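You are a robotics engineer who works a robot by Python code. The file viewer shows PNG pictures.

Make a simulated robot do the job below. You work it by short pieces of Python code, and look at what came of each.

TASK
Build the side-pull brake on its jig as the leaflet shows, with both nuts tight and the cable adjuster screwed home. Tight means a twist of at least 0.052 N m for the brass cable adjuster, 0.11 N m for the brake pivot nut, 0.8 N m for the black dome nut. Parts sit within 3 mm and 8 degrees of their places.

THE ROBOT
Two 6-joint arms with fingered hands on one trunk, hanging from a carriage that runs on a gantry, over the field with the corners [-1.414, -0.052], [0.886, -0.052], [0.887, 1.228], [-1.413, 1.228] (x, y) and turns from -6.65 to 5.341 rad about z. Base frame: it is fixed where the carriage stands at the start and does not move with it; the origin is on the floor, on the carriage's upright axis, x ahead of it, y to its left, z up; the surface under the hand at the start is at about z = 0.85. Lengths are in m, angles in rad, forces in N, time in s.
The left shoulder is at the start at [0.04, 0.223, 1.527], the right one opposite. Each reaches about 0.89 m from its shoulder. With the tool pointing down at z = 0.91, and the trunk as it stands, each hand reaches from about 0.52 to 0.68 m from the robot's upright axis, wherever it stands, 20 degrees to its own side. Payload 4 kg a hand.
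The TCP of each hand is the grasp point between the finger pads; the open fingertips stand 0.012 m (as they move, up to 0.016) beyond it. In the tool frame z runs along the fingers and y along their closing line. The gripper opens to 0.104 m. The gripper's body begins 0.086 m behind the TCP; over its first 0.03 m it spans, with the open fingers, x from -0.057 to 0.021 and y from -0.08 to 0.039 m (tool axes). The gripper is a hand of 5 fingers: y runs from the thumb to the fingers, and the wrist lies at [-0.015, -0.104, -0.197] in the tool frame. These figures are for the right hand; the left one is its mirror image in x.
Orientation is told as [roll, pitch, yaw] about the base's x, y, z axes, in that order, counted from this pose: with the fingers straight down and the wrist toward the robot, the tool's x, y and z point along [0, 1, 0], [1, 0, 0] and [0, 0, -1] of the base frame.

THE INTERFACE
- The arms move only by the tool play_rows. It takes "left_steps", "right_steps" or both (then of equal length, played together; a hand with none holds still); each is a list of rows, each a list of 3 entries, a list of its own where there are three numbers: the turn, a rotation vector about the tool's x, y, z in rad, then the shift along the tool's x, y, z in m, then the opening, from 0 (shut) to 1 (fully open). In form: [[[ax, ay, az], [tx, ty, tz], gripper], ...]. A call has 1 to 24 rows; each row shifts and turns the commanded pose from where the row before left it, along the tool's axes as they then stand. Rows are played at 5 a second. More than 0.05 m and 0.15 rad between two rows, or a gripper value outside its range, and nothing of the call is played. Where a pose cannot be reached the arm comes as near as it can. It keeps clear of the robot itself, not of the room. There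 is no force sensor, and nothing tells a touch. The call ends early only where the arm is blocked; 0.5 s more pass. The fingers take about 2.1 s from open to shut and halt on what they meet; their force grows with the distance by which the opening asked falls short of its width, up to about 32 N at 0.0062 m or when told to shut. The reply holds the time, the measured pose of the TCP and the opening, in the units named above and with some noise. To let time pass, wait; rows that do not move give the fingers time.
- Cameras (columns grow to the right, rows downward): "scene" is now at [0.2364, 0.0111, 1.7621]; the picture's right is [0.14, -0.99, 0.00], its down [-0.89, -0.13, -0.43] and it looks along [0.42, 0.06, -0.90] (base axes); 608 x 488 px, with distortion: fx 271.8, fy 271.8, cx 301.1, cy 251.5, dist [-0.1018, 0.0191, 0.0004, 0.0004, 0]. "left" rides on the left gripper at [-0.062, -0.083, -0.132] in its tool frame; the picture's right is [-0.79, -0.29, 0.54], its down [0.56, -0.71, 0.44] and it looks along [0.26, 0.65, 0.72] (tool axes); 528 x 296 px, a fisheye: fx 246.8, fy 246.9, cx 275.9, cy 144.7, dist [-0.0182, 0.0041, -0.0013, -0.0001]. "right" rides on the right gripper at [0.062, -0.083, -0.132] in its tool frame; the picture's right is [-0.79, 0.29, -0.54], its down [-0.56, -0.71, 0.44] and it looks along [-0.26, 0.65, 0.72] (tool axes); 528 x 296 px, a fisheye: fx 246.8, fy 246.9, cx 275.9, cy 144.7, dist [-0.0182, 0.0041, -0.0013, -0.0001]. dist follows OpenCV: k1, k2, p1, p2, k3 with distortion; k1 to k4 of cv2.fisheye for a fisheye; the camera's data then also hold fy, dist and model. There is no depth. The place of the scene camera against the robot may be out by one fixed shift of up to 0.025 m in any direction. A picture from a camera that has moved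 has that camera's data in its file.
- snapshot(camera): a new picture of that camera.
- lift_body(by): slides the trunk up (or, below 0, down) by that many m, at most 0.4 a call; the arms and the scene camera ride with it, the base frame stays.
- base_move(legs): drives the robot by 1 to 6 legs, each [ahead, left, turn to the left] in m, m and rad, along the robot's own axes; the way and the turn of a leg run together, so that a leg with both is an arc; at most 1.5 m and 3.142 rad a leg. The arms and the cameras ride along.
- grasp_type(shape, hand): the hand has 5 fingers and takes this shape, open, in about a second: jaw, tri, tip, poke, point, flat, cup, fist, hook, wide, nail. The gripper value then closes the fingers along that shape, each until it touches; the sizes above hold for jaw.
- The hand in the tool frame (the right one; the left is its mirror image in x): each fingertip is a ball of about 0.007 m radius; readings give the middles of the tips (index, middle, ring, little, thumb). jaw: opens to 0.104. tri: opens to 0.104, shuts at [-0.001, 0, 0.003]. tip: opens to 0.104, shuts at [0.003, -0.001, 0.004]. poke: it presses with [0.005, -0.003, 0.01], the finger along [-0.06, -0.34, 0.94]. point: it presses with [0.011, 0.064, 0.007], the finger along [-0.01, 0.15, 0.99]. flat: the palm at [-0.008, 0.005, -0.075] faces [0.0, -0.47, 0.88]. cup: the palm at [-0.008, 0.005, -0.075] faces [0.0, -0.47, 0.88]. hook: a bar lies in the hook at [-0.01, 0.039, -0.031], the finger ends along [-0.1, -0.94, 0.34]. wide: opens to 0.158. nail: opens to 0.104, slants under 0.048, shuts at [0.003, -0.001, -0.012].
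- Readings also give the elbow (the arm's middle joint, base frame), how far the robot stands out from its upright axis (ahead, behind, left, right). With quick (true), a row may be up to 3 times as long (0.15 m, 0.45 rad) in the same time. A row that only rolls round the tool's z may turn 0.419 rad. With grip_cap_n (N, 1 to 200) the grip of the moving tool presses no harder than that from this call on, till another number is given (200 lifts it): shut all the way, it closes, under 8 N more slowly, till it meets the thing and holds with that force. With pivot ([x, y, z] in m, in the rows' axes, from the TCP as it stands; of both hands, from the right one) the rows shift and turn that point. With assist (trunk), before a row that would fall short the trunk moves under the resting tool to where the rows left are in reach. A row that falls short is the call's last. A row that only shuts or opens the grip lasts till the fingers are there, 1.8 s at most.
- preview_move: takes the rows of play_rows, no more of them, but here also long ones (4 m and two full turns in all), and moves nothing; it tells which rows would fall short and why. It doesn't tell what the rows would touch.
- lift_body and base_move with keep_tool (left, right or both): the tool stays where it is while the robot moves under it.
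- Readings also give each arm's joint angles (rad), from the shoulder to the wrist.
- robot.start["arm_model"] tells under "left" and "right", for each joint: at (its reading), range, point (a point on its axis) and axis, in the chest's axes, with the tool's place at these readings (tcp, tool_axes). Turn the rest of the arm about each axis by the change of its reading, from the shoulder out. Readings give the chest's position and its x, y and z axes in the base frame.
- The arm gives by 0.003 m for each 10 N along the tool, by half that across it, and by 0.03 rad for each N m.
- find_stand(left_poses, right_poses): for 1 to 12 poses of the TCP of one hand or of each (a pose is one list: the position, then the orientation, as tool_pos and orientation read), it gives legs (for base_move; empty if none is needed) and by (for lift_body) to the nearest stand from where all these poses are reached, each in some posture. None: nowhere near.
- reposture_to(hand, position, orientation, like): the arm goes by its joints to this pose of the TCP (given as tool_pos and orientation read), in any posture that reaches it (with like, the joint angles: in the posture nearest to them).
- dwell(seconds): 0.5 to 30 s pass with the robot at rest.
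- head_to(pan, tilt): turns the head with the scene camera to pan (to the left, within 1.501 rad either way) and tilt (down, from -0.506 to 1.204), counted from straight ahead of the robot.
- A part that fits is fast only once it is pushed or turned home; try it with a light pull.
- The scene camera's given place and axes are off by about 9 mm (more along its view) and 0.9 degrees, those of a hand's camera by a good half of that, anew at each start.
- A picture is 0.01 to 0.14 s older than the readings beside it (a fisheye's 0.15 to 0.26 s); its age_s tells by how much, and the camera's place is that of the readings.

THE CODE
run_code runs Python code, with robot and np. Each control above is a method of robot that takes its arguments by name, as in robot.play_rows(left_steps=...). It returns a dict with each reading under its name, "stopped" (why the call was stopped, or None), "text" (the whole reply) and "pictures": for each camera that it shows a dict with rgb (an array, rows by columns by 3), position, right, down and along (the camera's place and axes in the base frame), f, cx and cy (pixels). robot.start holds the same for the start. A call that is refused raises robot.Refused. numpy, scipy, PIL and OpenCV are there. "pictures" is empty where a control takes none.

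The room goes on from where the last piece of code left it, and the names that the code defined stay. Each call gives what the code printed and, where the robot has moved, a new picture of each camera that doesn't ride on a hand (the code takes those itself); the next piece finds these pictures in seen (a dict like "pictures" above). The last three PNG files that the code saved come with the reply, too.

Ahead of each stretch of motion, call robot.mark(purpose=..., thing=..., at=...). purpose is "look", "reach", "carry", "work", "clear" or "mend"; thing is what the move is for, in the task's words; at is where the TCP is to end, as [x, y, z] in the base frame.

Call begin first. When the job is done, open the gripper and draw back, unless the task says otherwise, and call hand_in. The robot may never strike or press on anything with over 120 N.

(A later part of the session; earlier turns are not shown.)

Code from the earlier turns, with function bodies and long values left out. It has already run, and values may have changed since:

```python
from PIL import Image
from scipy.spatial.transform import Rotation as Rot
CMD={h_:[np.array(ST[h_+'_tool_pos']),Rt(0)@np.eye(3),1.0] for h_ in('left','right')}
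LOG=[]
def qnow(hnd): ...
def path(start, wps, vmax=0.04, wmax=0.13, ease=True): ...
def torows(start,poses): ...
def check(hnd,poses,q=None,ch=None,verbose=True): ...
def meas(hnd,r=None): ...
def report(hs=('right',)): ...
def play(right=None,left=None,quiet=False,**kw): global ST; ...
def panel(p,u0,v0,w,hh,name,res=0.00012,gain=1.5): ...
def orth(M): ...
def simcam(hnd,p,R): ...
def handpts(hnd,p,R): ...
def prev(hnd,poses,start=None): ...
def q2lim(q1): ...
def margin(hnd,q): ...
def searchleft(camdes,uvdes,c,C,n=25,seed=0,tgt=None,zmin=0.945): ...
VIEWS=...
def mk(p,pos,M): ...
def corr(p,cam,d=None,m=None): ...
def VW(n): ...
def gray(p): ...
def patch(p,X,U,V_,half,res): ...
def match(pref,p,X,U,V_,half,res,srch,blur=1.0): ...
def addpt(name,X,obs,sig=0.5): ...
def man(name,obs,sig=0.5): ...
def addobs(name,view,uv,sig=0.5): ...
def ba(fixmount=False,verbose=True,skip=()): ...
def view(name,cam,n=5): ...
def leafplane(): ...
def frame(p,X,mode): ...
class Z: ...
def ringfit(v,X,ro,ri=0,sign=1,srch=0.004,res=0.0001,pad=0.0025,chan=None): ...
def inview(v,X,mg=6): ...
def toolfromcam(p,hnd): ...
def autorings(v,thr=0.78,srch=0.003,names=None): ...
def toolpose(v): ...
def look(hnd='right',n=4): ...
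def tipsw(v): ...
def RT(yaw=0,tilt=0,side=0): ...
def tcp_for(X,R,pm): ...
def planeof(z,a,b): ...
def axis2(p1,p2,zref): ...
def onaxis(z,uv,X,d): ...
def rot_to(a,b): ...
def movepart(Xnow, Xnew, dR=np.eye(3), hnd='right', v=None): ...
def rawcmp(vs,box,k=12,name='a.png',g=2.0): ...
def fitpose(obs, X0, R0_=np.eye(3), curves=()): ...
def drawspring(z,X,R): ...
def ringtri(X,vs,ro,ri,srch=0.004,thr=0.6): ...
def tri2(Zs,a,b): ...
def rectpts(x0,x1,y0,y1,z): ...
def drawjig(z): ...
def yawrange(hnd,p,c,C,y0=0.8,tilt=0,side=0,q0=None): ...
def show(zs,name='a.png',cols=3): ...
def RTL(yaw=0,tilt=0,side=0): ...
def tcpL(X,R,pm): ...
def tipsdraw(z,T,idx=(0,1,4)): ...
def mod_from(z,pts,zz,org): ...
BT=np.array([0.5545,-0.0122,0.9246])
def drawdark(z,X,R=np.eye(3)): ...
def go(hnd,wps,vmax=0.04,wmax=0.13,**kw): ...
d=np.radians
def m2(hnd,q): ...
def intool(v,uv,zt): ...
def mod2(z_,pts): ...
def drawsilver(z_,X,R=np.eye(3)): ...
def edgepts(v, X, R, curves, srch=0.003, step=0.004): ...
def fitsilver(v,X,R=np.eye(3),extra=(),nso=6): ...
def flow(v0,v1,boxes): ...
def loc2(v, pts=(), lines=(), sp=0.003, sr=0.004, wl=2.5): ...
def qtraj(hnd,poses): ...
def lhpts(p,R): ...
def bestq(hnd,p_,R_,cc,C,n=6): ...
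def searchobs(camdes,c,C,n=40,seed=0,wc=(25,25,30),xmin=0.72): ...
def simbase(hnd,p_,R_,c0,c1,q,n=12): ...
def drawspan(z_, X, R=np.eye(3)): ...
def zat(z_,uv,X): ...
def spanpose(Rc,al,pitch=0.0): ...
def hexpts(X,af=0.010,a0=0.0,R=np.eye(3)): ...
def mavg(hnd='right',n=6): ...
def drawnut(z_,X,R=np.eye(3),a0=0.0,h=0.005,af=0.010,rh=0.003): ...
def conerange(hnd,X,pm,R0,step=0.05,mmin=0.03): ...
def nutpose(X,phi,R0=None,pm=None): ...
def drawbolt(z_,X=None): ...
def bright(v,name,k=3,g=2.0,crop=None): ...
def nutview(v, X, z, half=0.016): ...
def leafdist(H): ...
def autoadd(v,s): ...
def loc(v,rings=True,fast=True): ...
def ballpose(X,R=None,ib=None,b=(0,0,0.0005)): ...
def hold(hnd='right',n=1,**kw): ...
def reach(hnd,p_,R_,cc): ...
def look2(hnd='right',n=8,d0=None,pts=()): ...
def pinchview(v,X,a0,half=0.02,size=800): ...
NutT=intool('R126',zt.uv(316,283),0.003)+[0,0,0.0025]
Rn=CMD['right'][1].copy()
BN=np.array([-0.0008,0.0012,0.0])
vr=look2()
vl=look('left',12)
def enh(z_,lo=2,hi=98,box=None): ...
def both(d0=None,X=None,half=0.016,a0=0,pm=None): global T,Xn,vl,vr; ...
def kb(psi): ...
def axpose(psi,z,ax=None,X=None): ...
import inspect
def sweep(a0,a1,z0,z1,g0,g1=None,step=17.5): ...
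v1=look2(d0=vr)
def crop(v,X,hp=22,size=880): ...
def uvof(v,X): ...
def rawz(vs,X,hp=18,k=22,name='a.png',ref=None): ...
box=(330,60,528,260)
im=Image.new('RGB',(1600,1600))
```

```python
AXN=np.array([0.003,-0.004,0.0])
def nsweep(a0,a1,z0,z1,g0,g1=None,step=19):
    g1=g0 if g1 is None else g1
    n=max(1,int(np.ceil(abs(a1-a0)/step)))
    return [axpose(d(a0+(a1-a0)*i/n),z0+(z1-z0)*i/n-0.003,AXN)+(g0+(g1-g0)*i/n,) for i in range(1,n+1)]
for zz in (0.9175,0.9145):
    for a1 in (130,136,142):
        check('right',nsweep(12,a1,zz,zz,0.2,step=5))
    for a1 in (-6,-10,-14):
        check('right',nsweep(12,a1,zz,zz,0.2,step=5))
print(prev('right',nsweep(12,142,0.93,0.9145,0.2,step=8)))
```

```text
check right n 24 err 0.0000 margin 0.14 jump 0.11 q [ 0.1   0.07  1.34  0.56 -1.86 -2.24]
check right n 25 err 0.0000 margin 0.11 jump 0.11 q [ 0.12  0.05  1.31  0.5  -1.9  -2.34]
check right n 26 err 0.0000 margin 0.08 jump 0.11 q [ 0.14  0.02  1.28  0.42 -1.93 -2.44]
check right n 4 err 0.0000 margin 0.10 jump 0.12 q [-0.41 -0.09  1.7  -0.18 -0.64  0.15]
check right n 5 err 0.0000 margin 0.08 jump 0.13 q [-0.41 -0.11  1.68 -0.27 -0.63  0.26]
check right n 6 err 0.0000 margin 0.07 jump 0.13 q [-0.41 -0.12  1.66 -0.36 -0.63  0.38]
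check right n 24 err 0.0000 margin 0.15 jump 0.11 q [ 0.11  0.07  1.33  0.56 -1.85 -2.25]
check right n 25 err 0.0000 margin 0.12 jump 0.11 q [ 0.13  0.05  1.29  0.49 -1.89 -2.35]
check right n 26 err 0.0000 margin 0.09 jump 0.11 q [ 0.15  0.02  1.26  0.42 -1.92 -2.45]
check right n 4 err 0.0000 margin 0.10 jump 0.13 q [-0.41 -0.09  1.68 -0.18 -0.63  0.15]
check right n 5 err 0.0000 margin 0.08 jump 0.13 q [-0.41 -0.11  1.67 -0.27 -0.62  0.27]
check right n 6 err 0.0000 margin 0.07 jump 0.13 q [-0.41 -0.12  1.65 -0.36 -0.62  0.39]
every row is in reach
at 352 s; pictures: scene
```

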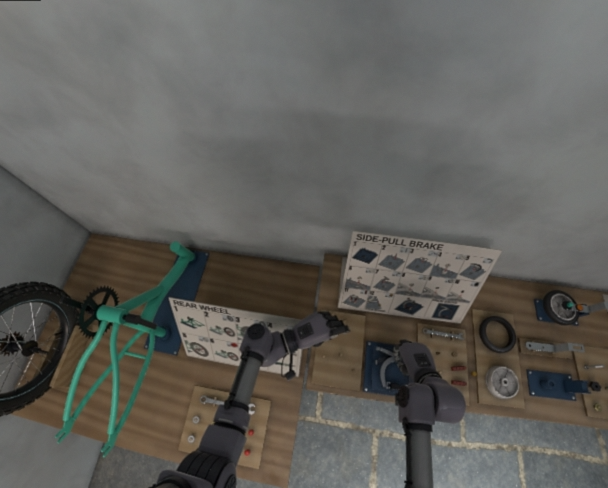

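```python
robot.mark(purpose='reach',thing='brake pivot nut',at=[0.5545,-0.0122,0.915])
p,R=axpose(d(14),0.943,AXN)
go('right',[(p,R,0.3)],quiet=True)
ST=robot.grasp_type(shape='nail',hand='right');CMD['right'][2]=1.0
print(ST['right_tool_pos'],ST['right_fingertips'])
p1,R1=axpose(d(14),0.9185-0.003,AXN)
play(right=[(p,R,0.19)],quiet=True)
go('right',[(p1,R1,0.19,0.01),(None,None,None),(None,None,None)])
zs=both(d0=vr,X=BT-[0,0,0.004],half=0.02,pm=AXN+[0,0,-0.003])
```

```text
NOTE ["right joints allow a turn about the tool's z of: [0.524, -2.094]"]
[0.5521, -0.0157, 0.9441] [[0.0105, 0.0543, 0.0048], [-0.0101, -0.0032, -0.0448], [-0.0255, -0.0068, -0.0545], [-0.0416, -0.0101, -0.0621], [0.0005, -0.0581, 0.0024]]
NOTE ["right joints allow a turn about the tool's z of: [0.524, -2.094]"]
NOTE ["right joints allow a turn about the tool's z of: [0.698, -2.793]"]
right t 357.4 cmd [ 0.5498 -0.016   0.9167] meas-cmd mm [ 1.9 -0.1 -1. ] rot mrad [-6. -4. -3.] w 0.0195 chest z 1.5494 stopped None
R139 ['scr_bl', 'scr_fl'] delta [ 0.2  0.4 -0.2 -0.6 -0.6 -1.8] tool-cmd [ 2.3 -0.5 -2.4] [-6.4 -2.8 -2.5]
nut by hand [ 0.5541 -0.0118  0.9173] tips [[0.0071, 0.0161, -0.0116], [-0.0096, -0.0043, -0.0468], [0.0013, -0.0184, -0.0131]]
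at 357 s; pictures: scene, a.png
```

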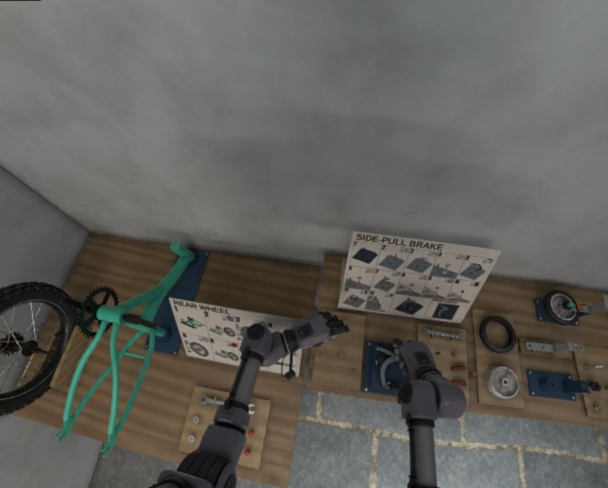

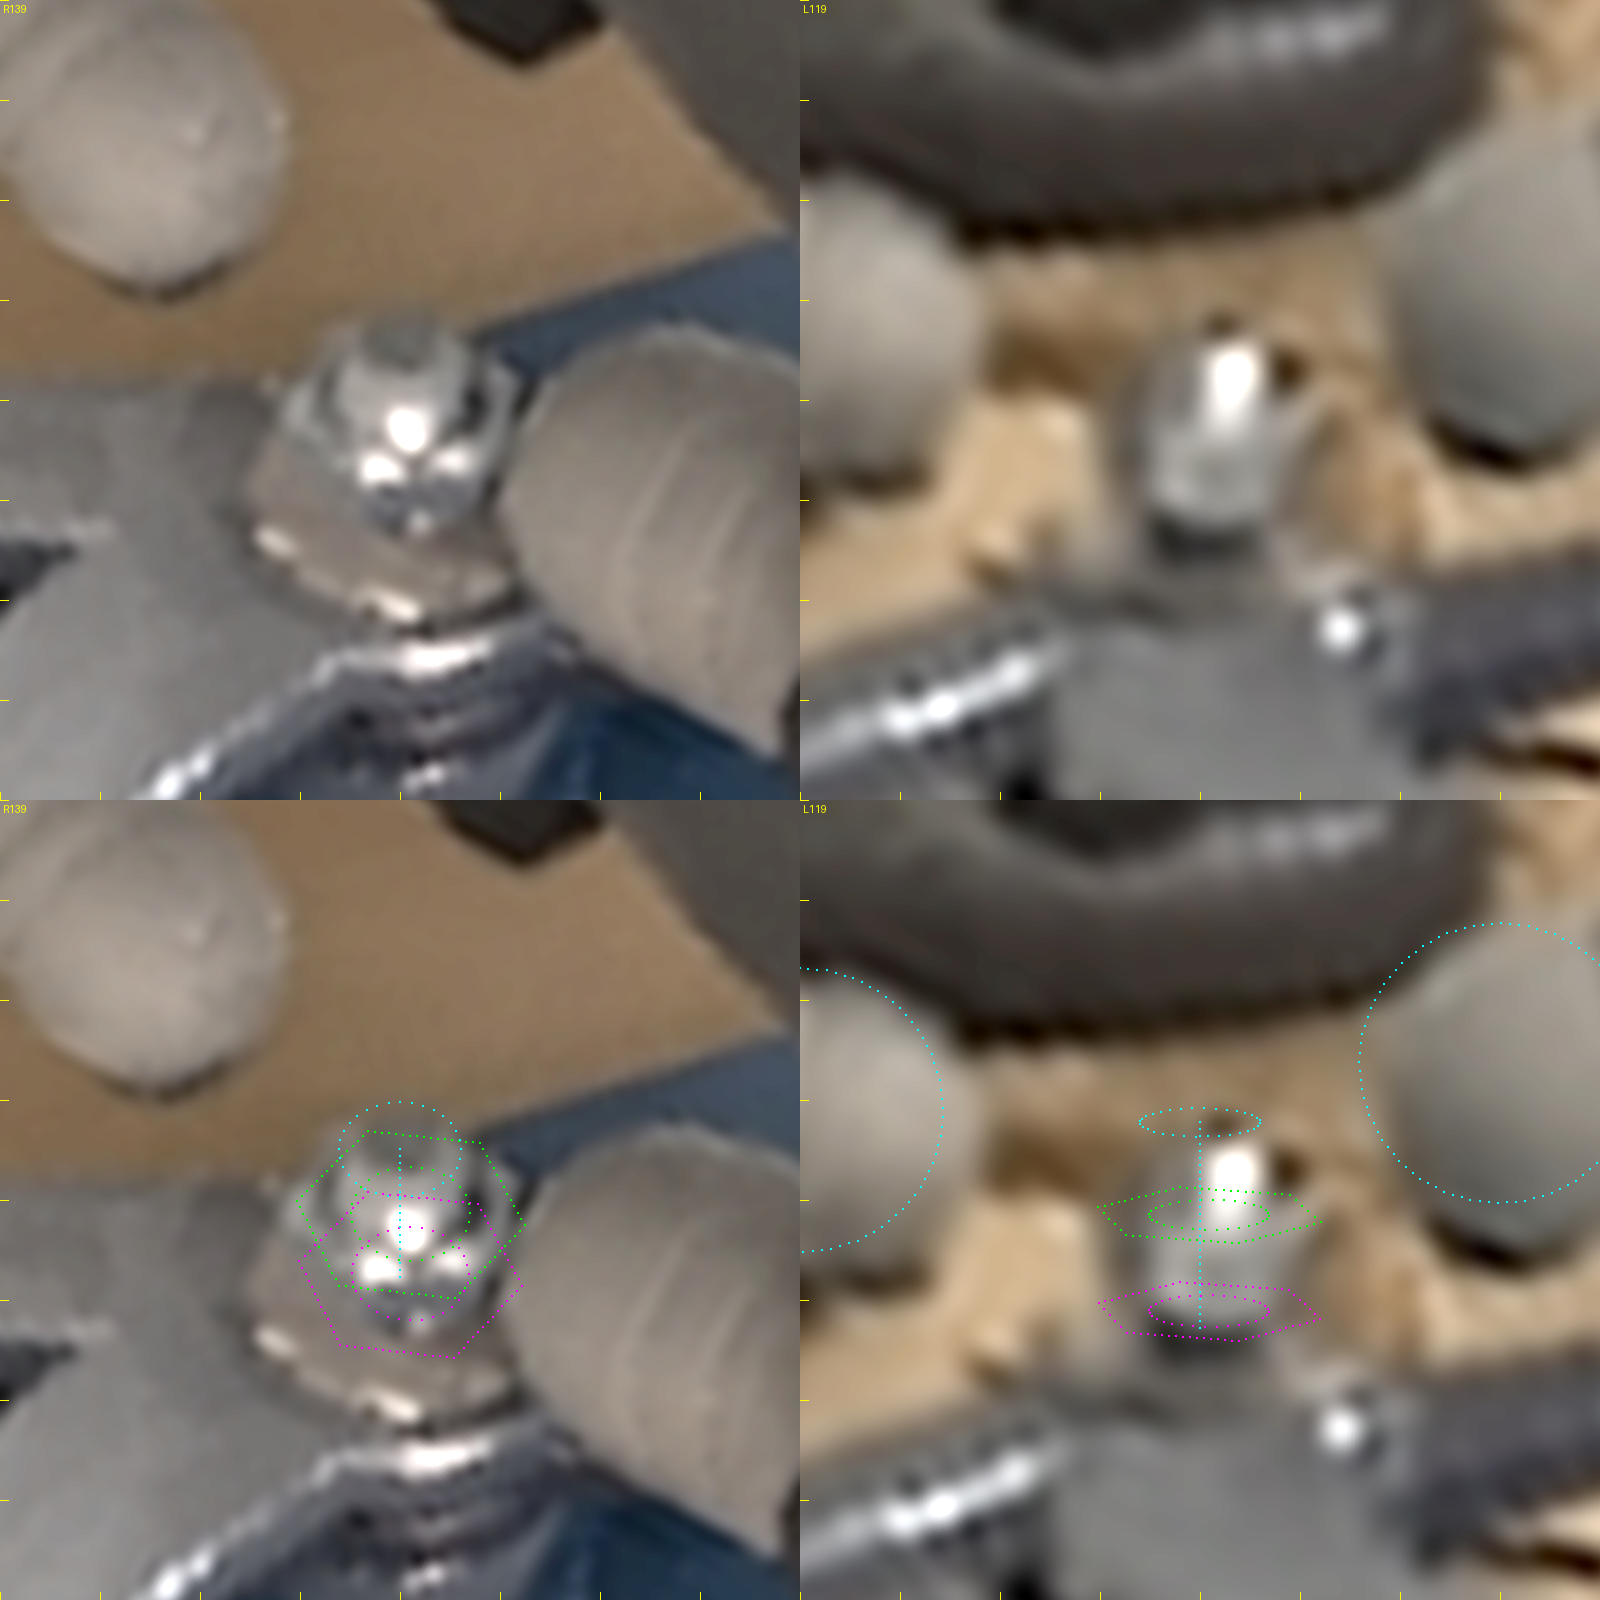

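```python
robot.mark(purpose='work',thing='brake pivot nut',at=[0.5545,-0.0122,0.915])
play(right=nsweep(14,140,0.9185,0.9185,0.19),quiet=True)
p,R,g=CMD['right']
play(right=[(p,R,0.0)],grip_cap_n=4)
print(np.array(ST['right_fingertips'])[[0,4]])
v1=look2(d0=vr)
play(right=nsweep(140,-8,0.9185,0.918,0.0))
print(np.array(ST['right_fingertips'])[[0,4]])
zs=both(d0=vr,X=BT-[0,0,0.004],half=0.02,pm=AXN+[0,0,-0.003])
show([Z(v1,BT-[0,0,0.004],0.02,'side',800)]+zs[:2]+[zs[3]],cols=2)
```

```text
Traceback (most recent call last):
  File "code250", line 2, in <module>
    play(right=nsweep(14,140,0.9185,0.9185,0.19),quiet=True)
    ~~~~^^^^^^^^^^^^^^^^^^^^^^^^^^^^^^^^^^^^^^^^^^^^^^^^^^^^
  File "code9", line 50, in play
    ST=robot.play_rows(**args,**kw)
Refused: row 1 steps farther than a row can; nothing moved
at 357 s; pictures: scene
```

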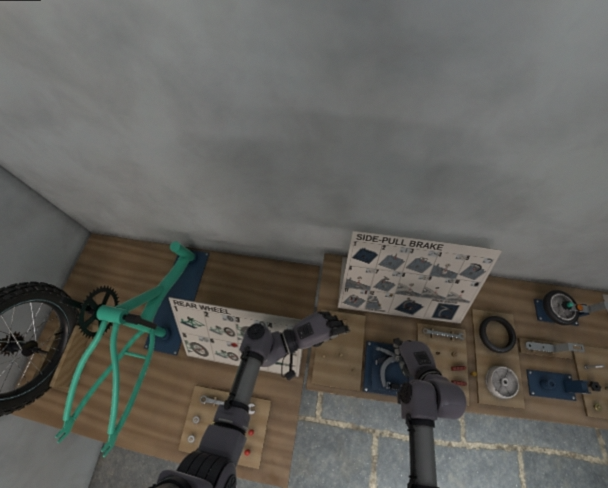

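```python
def torows_piv(start,poses,piv):
    rows=[];p,R,g=start
    for p1,R1_,g1 in poses:
        rows.append([Rot.from_matrix(R.T@R1_).as_rotvec().tolist(),(R.T@((p1+R1_@piv)-(p+R@piv))).tolist(),float(np.clip(g1,0,1))]);p,R=p1,R1_
    return rows
def playp(poses,piv,hnd='right',quiet=False,**kw):
    global ST
    ST=robot.play_rows(**{hnd+'_steps':torows_piv(CMD[hnd],poses,piv)},pivot=list(map(float,piv)),**kw)
    CMD[hnd]=list(poses[-1]);LOG.append((hnd,CMD[hnd][0].copy(),CMD[hnd][1].copy(),ST))
    extra=[l_ for l_ in ST['text'].split('\n') if not l_.startswith(('time_s','left_','right_','trunk travel','robot x','stands out','chest ','head pan','right joints allow'))]
    if extra or ST['stopped']:print('NOTE',extra,ST['stopped'])
    if not quiet:report([hnd])
poses=nsweep(14,140,0.9185,0.9185,0.19)
print(np.round([r[1] for r in torows(CMD['right'],poses)],4));print(np.round([r[1] for r in torows_piv(CMD['right'],poses,AXN)],4))
try:
    playp(poses,AXN);print('pivot ok')
except robot.Refused as e: print('refused',e)
```

```text
[[0.0017 0.0012 0.0001]
 [0.0015 0.0013 0.0001]
 [0.0014 0.0013 0.0001]
 [0.0012 0.0013 0.0001]
 [0.001  0.0012 0.0001]
 [0.0009 0.001  0.0001]
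 [0.0008 0.0009 0.0001]]
[[ 0.0003  0.0005  0.0001]
 [ 0.0002  0.0005  0.0001]
 [-0.      0.0006  0.0001]
 [-0.0002  0.0005  0.0001]
 [-0.0003  0.0004  0.0001]
 [-0.0005  0.0003  0.0001]
 [-0.0005  0.0002  0.0001]]
refused row 1 steps farther than a row can; nothing moved
at 357 s; pictures: scene
```

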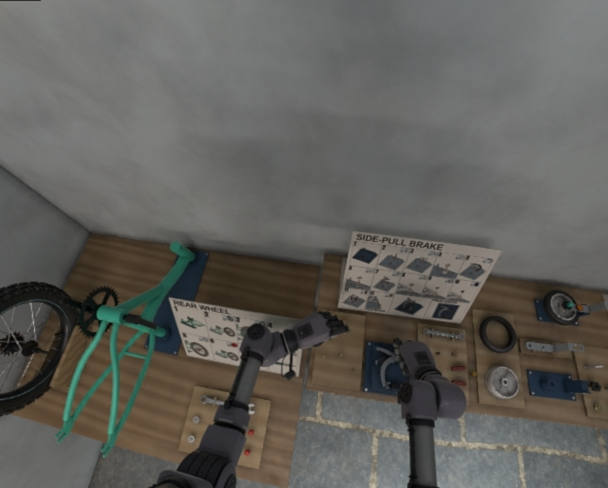

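```python
def nsweep(a0,a1,z0,z1,g0,g1=None,step=8.5):
    g1=g0 if g1 is None else g1
    n=max(1,int(np.ceil(abs(a1-a0)/step)))
    return [axpose(d(a0+(a1-a0)*i/n),z0+(z1-z0)*i/n-0.003,AXN)+(g0+(g1-g0)*i/n,) for i in range(1,n+1)]
play(right=nsweep(14,140,0.9185,0.9185,0.19),quiet=True)
p,R,g=CMD['right']
play(right=[(p,R,0.0)],grip_cap_n=4)
print(np.array(ST['right_fingertips'])[[0,4]])
v1=look2(d0=vr)
play(right=nsweep(140,-8,0.9185,0.918,0.0))
print(np.array(ST['right_fingertips'])[[0,4]])
zs=both(d0=vr,X=BT-[0,0,0.004],half=0.02,pm=AXN+[0,0,-0.003])
show([Z(v1,BT-[0,0,0.004],0.02,'side',800)]+zs[:2]+[zs[3]],cols=2)
```

```text
NOTE ["right joints allow a turn about the tool's z of: [2.793, -0.524]"]
NOTE ["right joints allow a turn about the tool's z of: [2.793, -0.524]"]
right t 362.4 cmd [ 0.5596 -0.0128  0.9158] meas-cmd mm [ 2.5 -0.7 -1.4] rot mrad [-7. -6. -4.] w 0.0058 chest z 1.5494 stopped None
[[ 0.0069  0.0073 -0.0119]
 [ 0.0002 -0.0125 -0.013 ]]
R140 ['scr_br', 'scr_fr'] delta [ 1.3  0.6  0.2 -0.7  2.4 -2.9] tool-cmd [-0.5  1.2 -1.5] [-3.6 -5.2 -7.6]
NOTE ["right joints allow a turn about the tool's z of: [0.349, -3.142]"]
right t 366.4 cmd [ 0.5477 -0.0144  0.9164] meas-cmd mm [ 3.7 -1.6 -0.9] rot mrad [-9. -5. -4.] w 0.0057 chest z 1.5494 stopped None
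[[ 0.0069  0.0073 -0.0119]
 [ 0.0002 -0.0125 -0.013 ]]
R141 ['scr_bl'] delta [ 0.2  0.4 -0.2 -0.5 -0.5 -1.8] tool-cmd [ 3.8 -0.1 -2. ] [-5.3 -7.5 -4.8]
nut by hand [ 0.555  -0.011   0.9173] tips [[0.0069, 0.0073, -0.0119], [-0.0103, -0.0027, -0.0553], [0.0002, -0.0125, -0.013]]
at 366 s; pictures: scene, a.png
```

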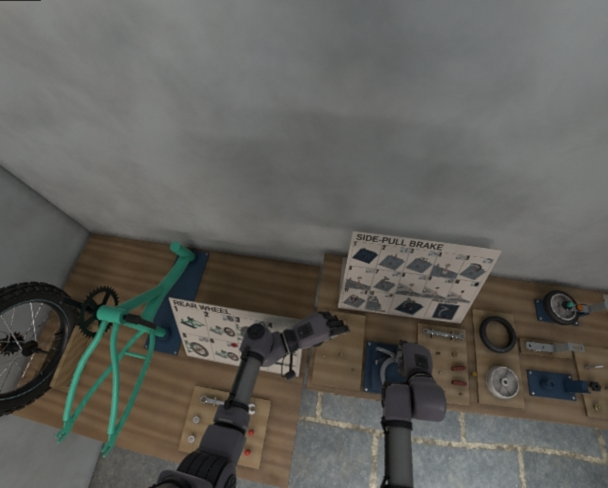

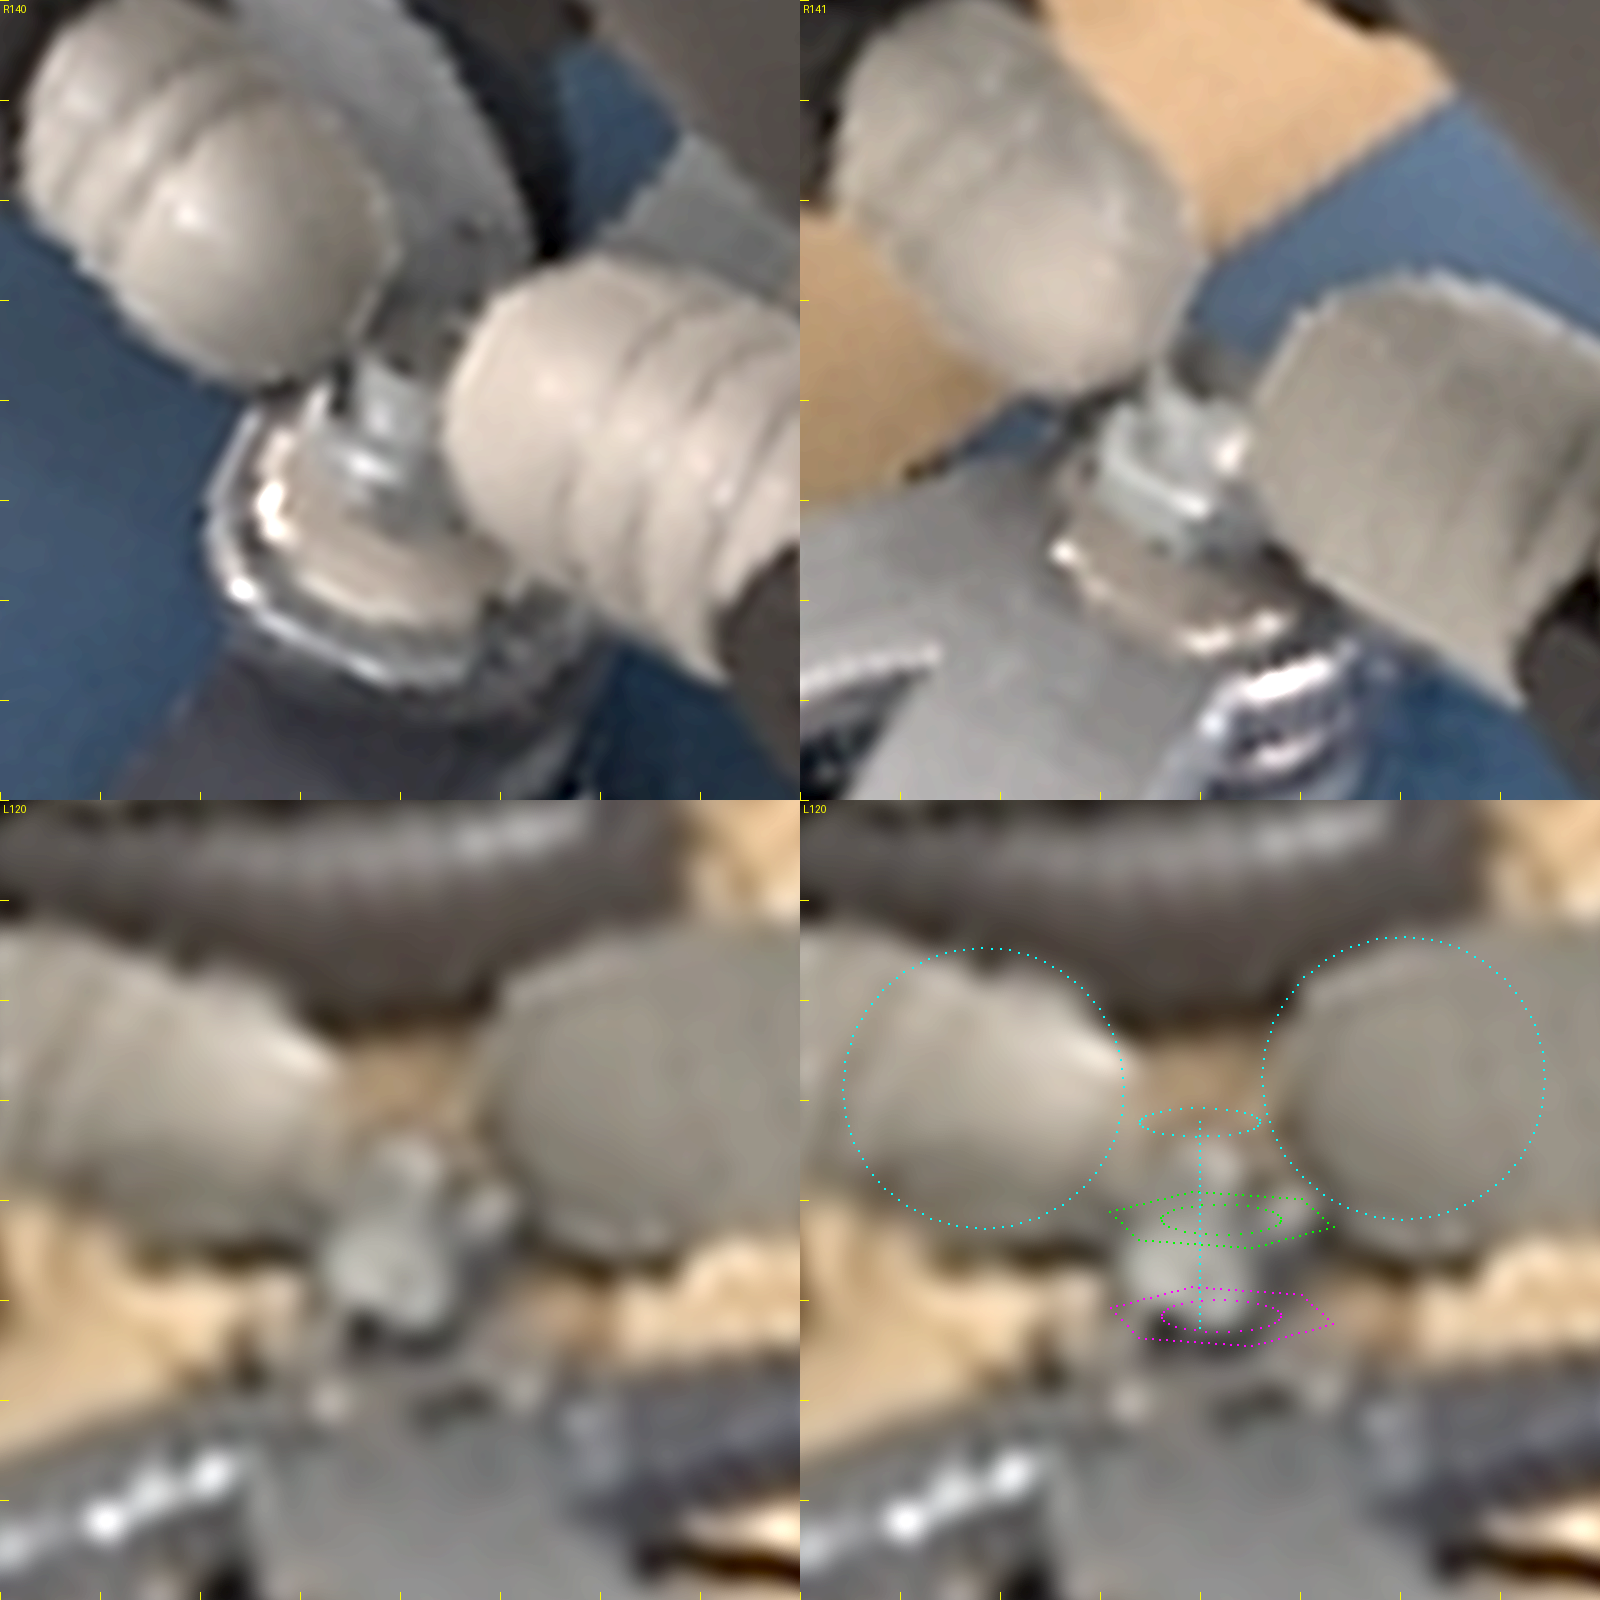

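```python
NS=[]
def opensee():
    global vr,vl
    p,R,g=CMD['right'];play(right=[(p,R,0.19)],quiet=True)
    vr=look2(d0=vr);vl=look('left',12);NS.append((vr,vl))
def stroke(z0,z1,cap=4,a0=-8,a1=142,a2=-8):
    play(right=nsweep(a0,a1,z0,z0,0.19),quiet=True)
    p,R,g=CMD['right'];play(right=[(p,R,0.0)],grip_cap_n=cap);print(np.array(ST['right_fingertips'])[[0,4]].tolist())
    play(right=nsweep(a1,a2,z0,z1,0.0));print(np.array(ST['right_fingertips'])[[0,4]].tolist())
_play=play
def play(right=None,left=None,quiet=False,**kw):
    global ST
    P={k:v for k,v in(('right',right),('left',left)) if v}
    n=max(len(v) for v in P.values())
    for k in P:P[k]=list(P[k])+[P[k][-1]]*(n-len(P[k]))
    for i in range(0,n,24):
        args={k+'_steps':torows(CMD[k],v[i:i+24]) for k,v in P.items()}
        ST=robot.play_rows(**args,**kw)
        for k,v in P.items():
            CMD[k]=list(v[i:i+24][-1]);LOG.append((k,CMD[k][0].copy(),CMD[k][1].copy(),ST))
        extra=[l_ for l_ in ST['text'].split('\n') if not l_.startswith(('time_s','left_','right_','trunk travel','robot x','stands out','chest ','head pan','right joints allow','left joints allow'))]
        if extra:print('NOTE',extra)
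        if ST['stopped'] or any('short' in e_ for e_ in extra):
            report(P.keys());raise RuntimeError('STOPPED %s %s'%(ST['stopped'],extra))
    if not quiet:report(P.keys())
    return ST
opensee()
stroke(0.9175,0.917);opensee()
stroke(0.917,0.9168);opensee()
X=BT-[0,0,0.006]
show([Z(a,X,0.014,'side',640) for a,b in NS]+[Z(b,X,0.014,'side',640) for a,b in NS],cols=3)
```

```text
R142 ['scr_bl'] delta [ 0.2  0.2 -0.1 -0.1 -0.6 -1.8] tool-cmd [ 2.6 -2.1 -3.8] [-5.  -3.5 -1.8]
right t 373.1 cmd [ 0.5596 -0.0127  0.9148] meas-cmd mm [ 2.7  0.1 -0.5] rot mrad [-5. -4. -4.] w 0.0059 chest z 1.5494 stopped None
[[0.0064, 0.0065, -0.0115], [0.0011, -0.0139, -0.0117]]
right t 377.4 cmd [ 0.5477 -0.0144  0.9154] meas-cmd mm [ 3.1 -2.3 -2. ] rot mrad [-8. -3.  4.] w 0.0029 chest z 1.5494 stopped None
[[0.0062, 0.0045, -0.012], [-0.001, -0.0116, -0.0125]]
R143 ['scr_bl'] delta [-0.   0.4 -0.2 -0.5 -0.9 -1.6] tool-cmd [ 2.8 -1.7 -4.7] [-4.9 -5.4  3.6]
right t 383.7 cmd [ 0.5596 -0.0127  0.9143] meas-cmd mm [ 1.1 -0.4 -3.8] rot mrad [-1. -2. -4.] w 0.0063 chest z 1.5495 stopped None
[[0.0054, 0.0058, -0.0121], [-0.0001, -0.0148, -0.013]]
right t 387.9 cmd [ 0.5477 -0.0144  0.9152] meas-cmd mm [ 3.9 -2.  -1.3] rot mrad [-9. -3.  5.] w 0.0026 chest z 1.5495 stopped None
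[[0.0056, 0.0064, -0.0107], [-0.0003, -0.0143, -0.0125]]
R144 ['scr_bl'] delta [ 0.3 -0.3  0.2  1.2 -0.4 -1.8] tool-cmd [ 2.2 -0.6 -5.4] [-6.4 -3.2 -5.5]
at 389 s; pictures: scene, a.png
```

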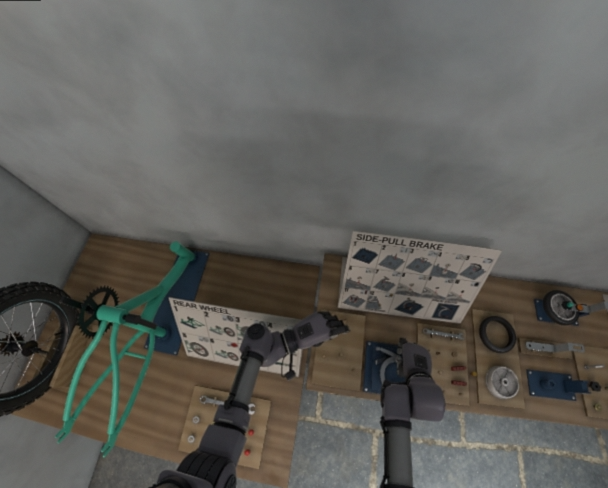

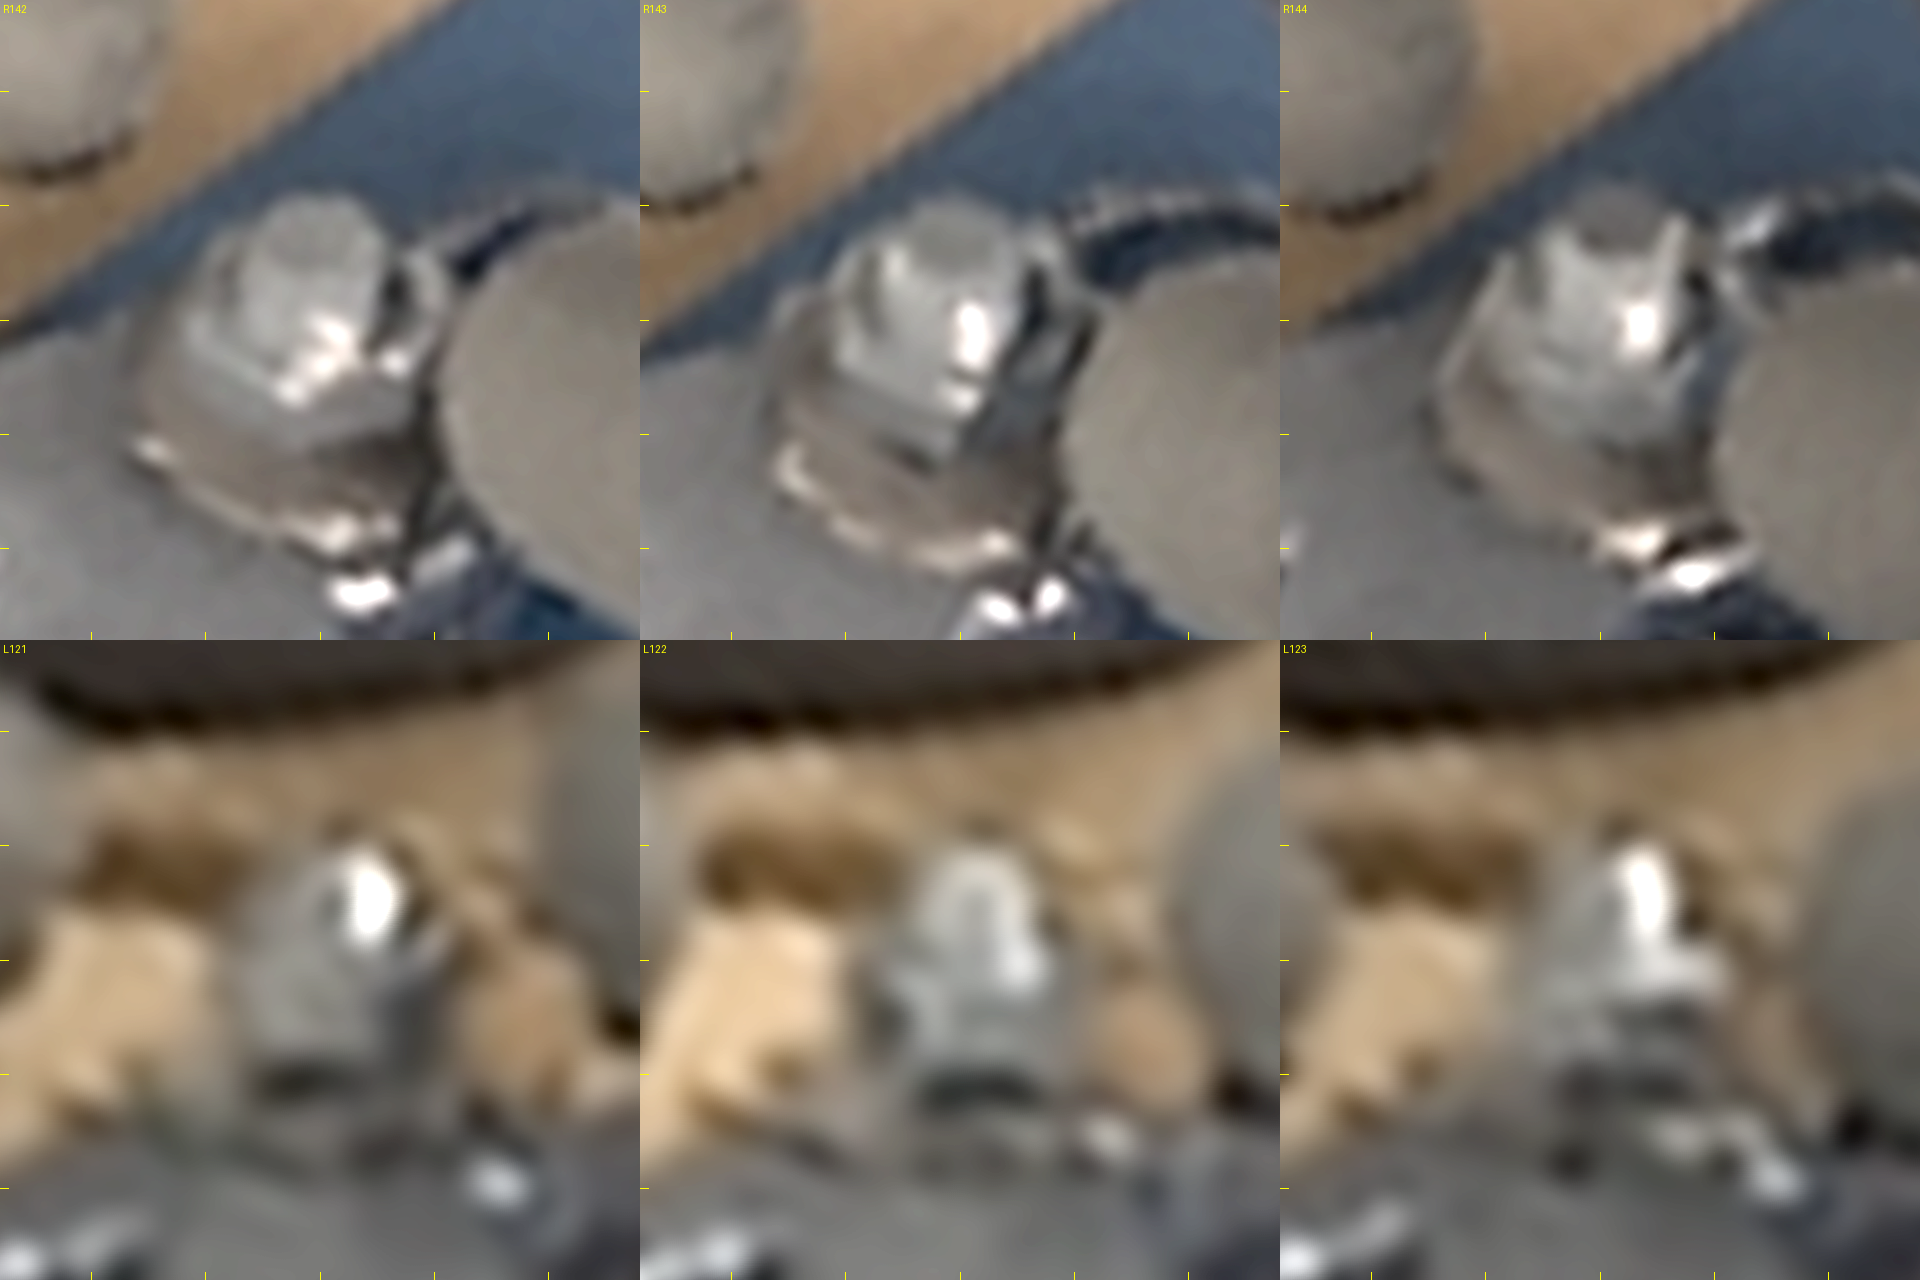

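```python
print(mavg(n=8))
print(ST['right_tool_pos'],CMD['right'][0])
vr=look2(d0=vr,n=24);vl=look('left',24)
X=BT-[0,0,0.006]
def ov(v,zt,a0,dx=(0,0,0),size=900):
    z_=enh(Z(v,X,0.013,'side',size),1,99.5);B=BT+dx
    z_.circ(B,0.003,col=(0,255,255));z_.circ(np.r_[B[:2],0.9135+dx[2]],0.008,col=(255,255,0))
    drawnut(z_,np.r_[B[:2],zt-0.0025+dx[2]],a0=a0);return z_
show([enh(Z(vr,X,0.013,'side',900),1,99.5),ov(vr,0.9195,0),enh(Z(vl,X,0.013,'side',900),1,99.5),ov(vl,0.9195,0)],cols=2)
```

```text
(array([ 0.8985, -0.2867, -3.4923]), array([-6.7343, -2.8456, -5.7581]))
[0.5505, -0.0146, 0.9121] [ 0.5477 -0.0144  0.9152]
R145 ['scr_bl'] delta [ 0.3 -0.4  0.3  1.4 -0.3 -1.8] tool-cmd [ 2.3 -0.6 -5.4] [-6.4 -3.2 -5.5]
at 389 s; pictures: a.png
```

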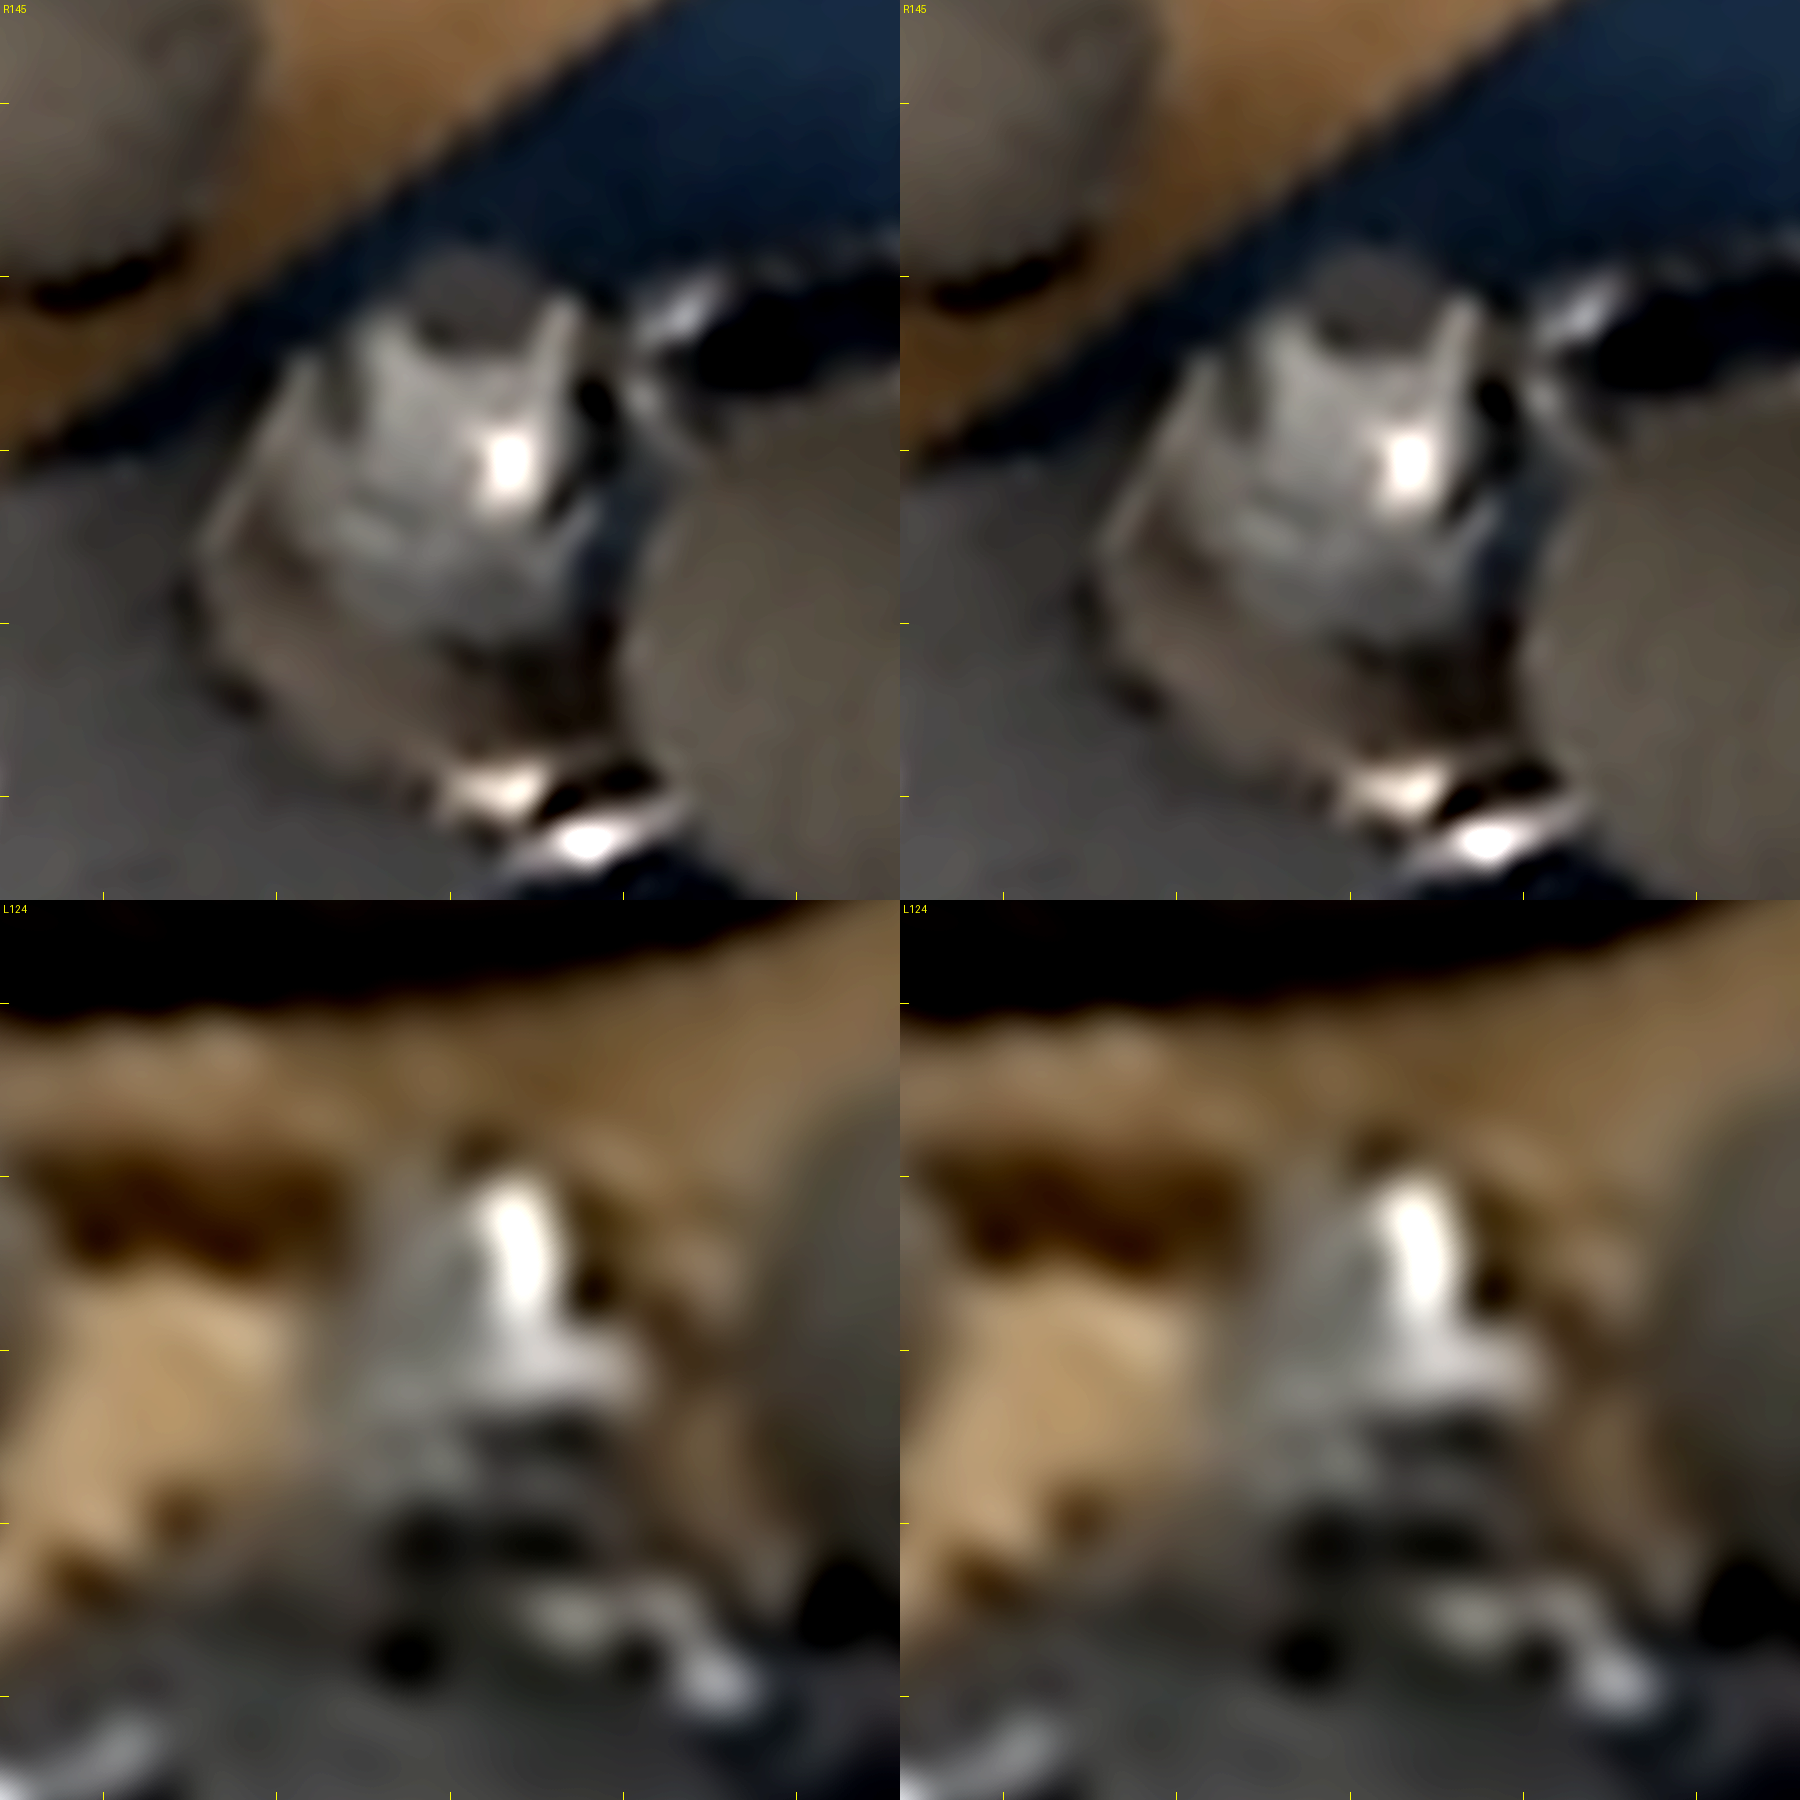

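```python
z_=Z(vr,X,0.013,'side',900); print(z_.__dict__.keys())
from PIL import ImageDraw
_enh=enh
def enh(z_,lo=1,hi=99,box=None,gam=0.8):
    a=np.array(z_.im).astype(float);s=z_.size;b=a[s//8:7*s//8,s//8:7*s//8] if box is None else a[box[1]:box[3],box[0]:box[2]]
    l,h_=np.percentile(b,lo),np.percentile(b,hi);z_.im.paste(Image.fromarray((np.clip((a-l)/(h_-l),0,1)**gam*255).astype(np.uint8)));return z_
def ov(v,zt,a0,dx=(0,0,0),size=900):
    z_=enh(Z(v,X,0.013,'side',size),1,97);B=BT+dx
    z_.circ(B,0.003,col=(0,255,255));z_.circ(np.r_[B[:2],0.9135+dx[2]],0.008,col=(255,255,0))
    drawnut(z_,np.r_[B[:2],zt-0.0025+dx[2]],a0=a0);return z_
show([ov('R142',0.9195,0),ov('R143',0.9195,0),ov(vr,0.9195,0),ov(vl,0.9195,0)],cols=2)
```

```text
dict_keys(['p', 'X', 'half', 'size', 'U', 'V', 'res', 'name', 'im', 'd'])
at 389 s; pictures: a.png
```

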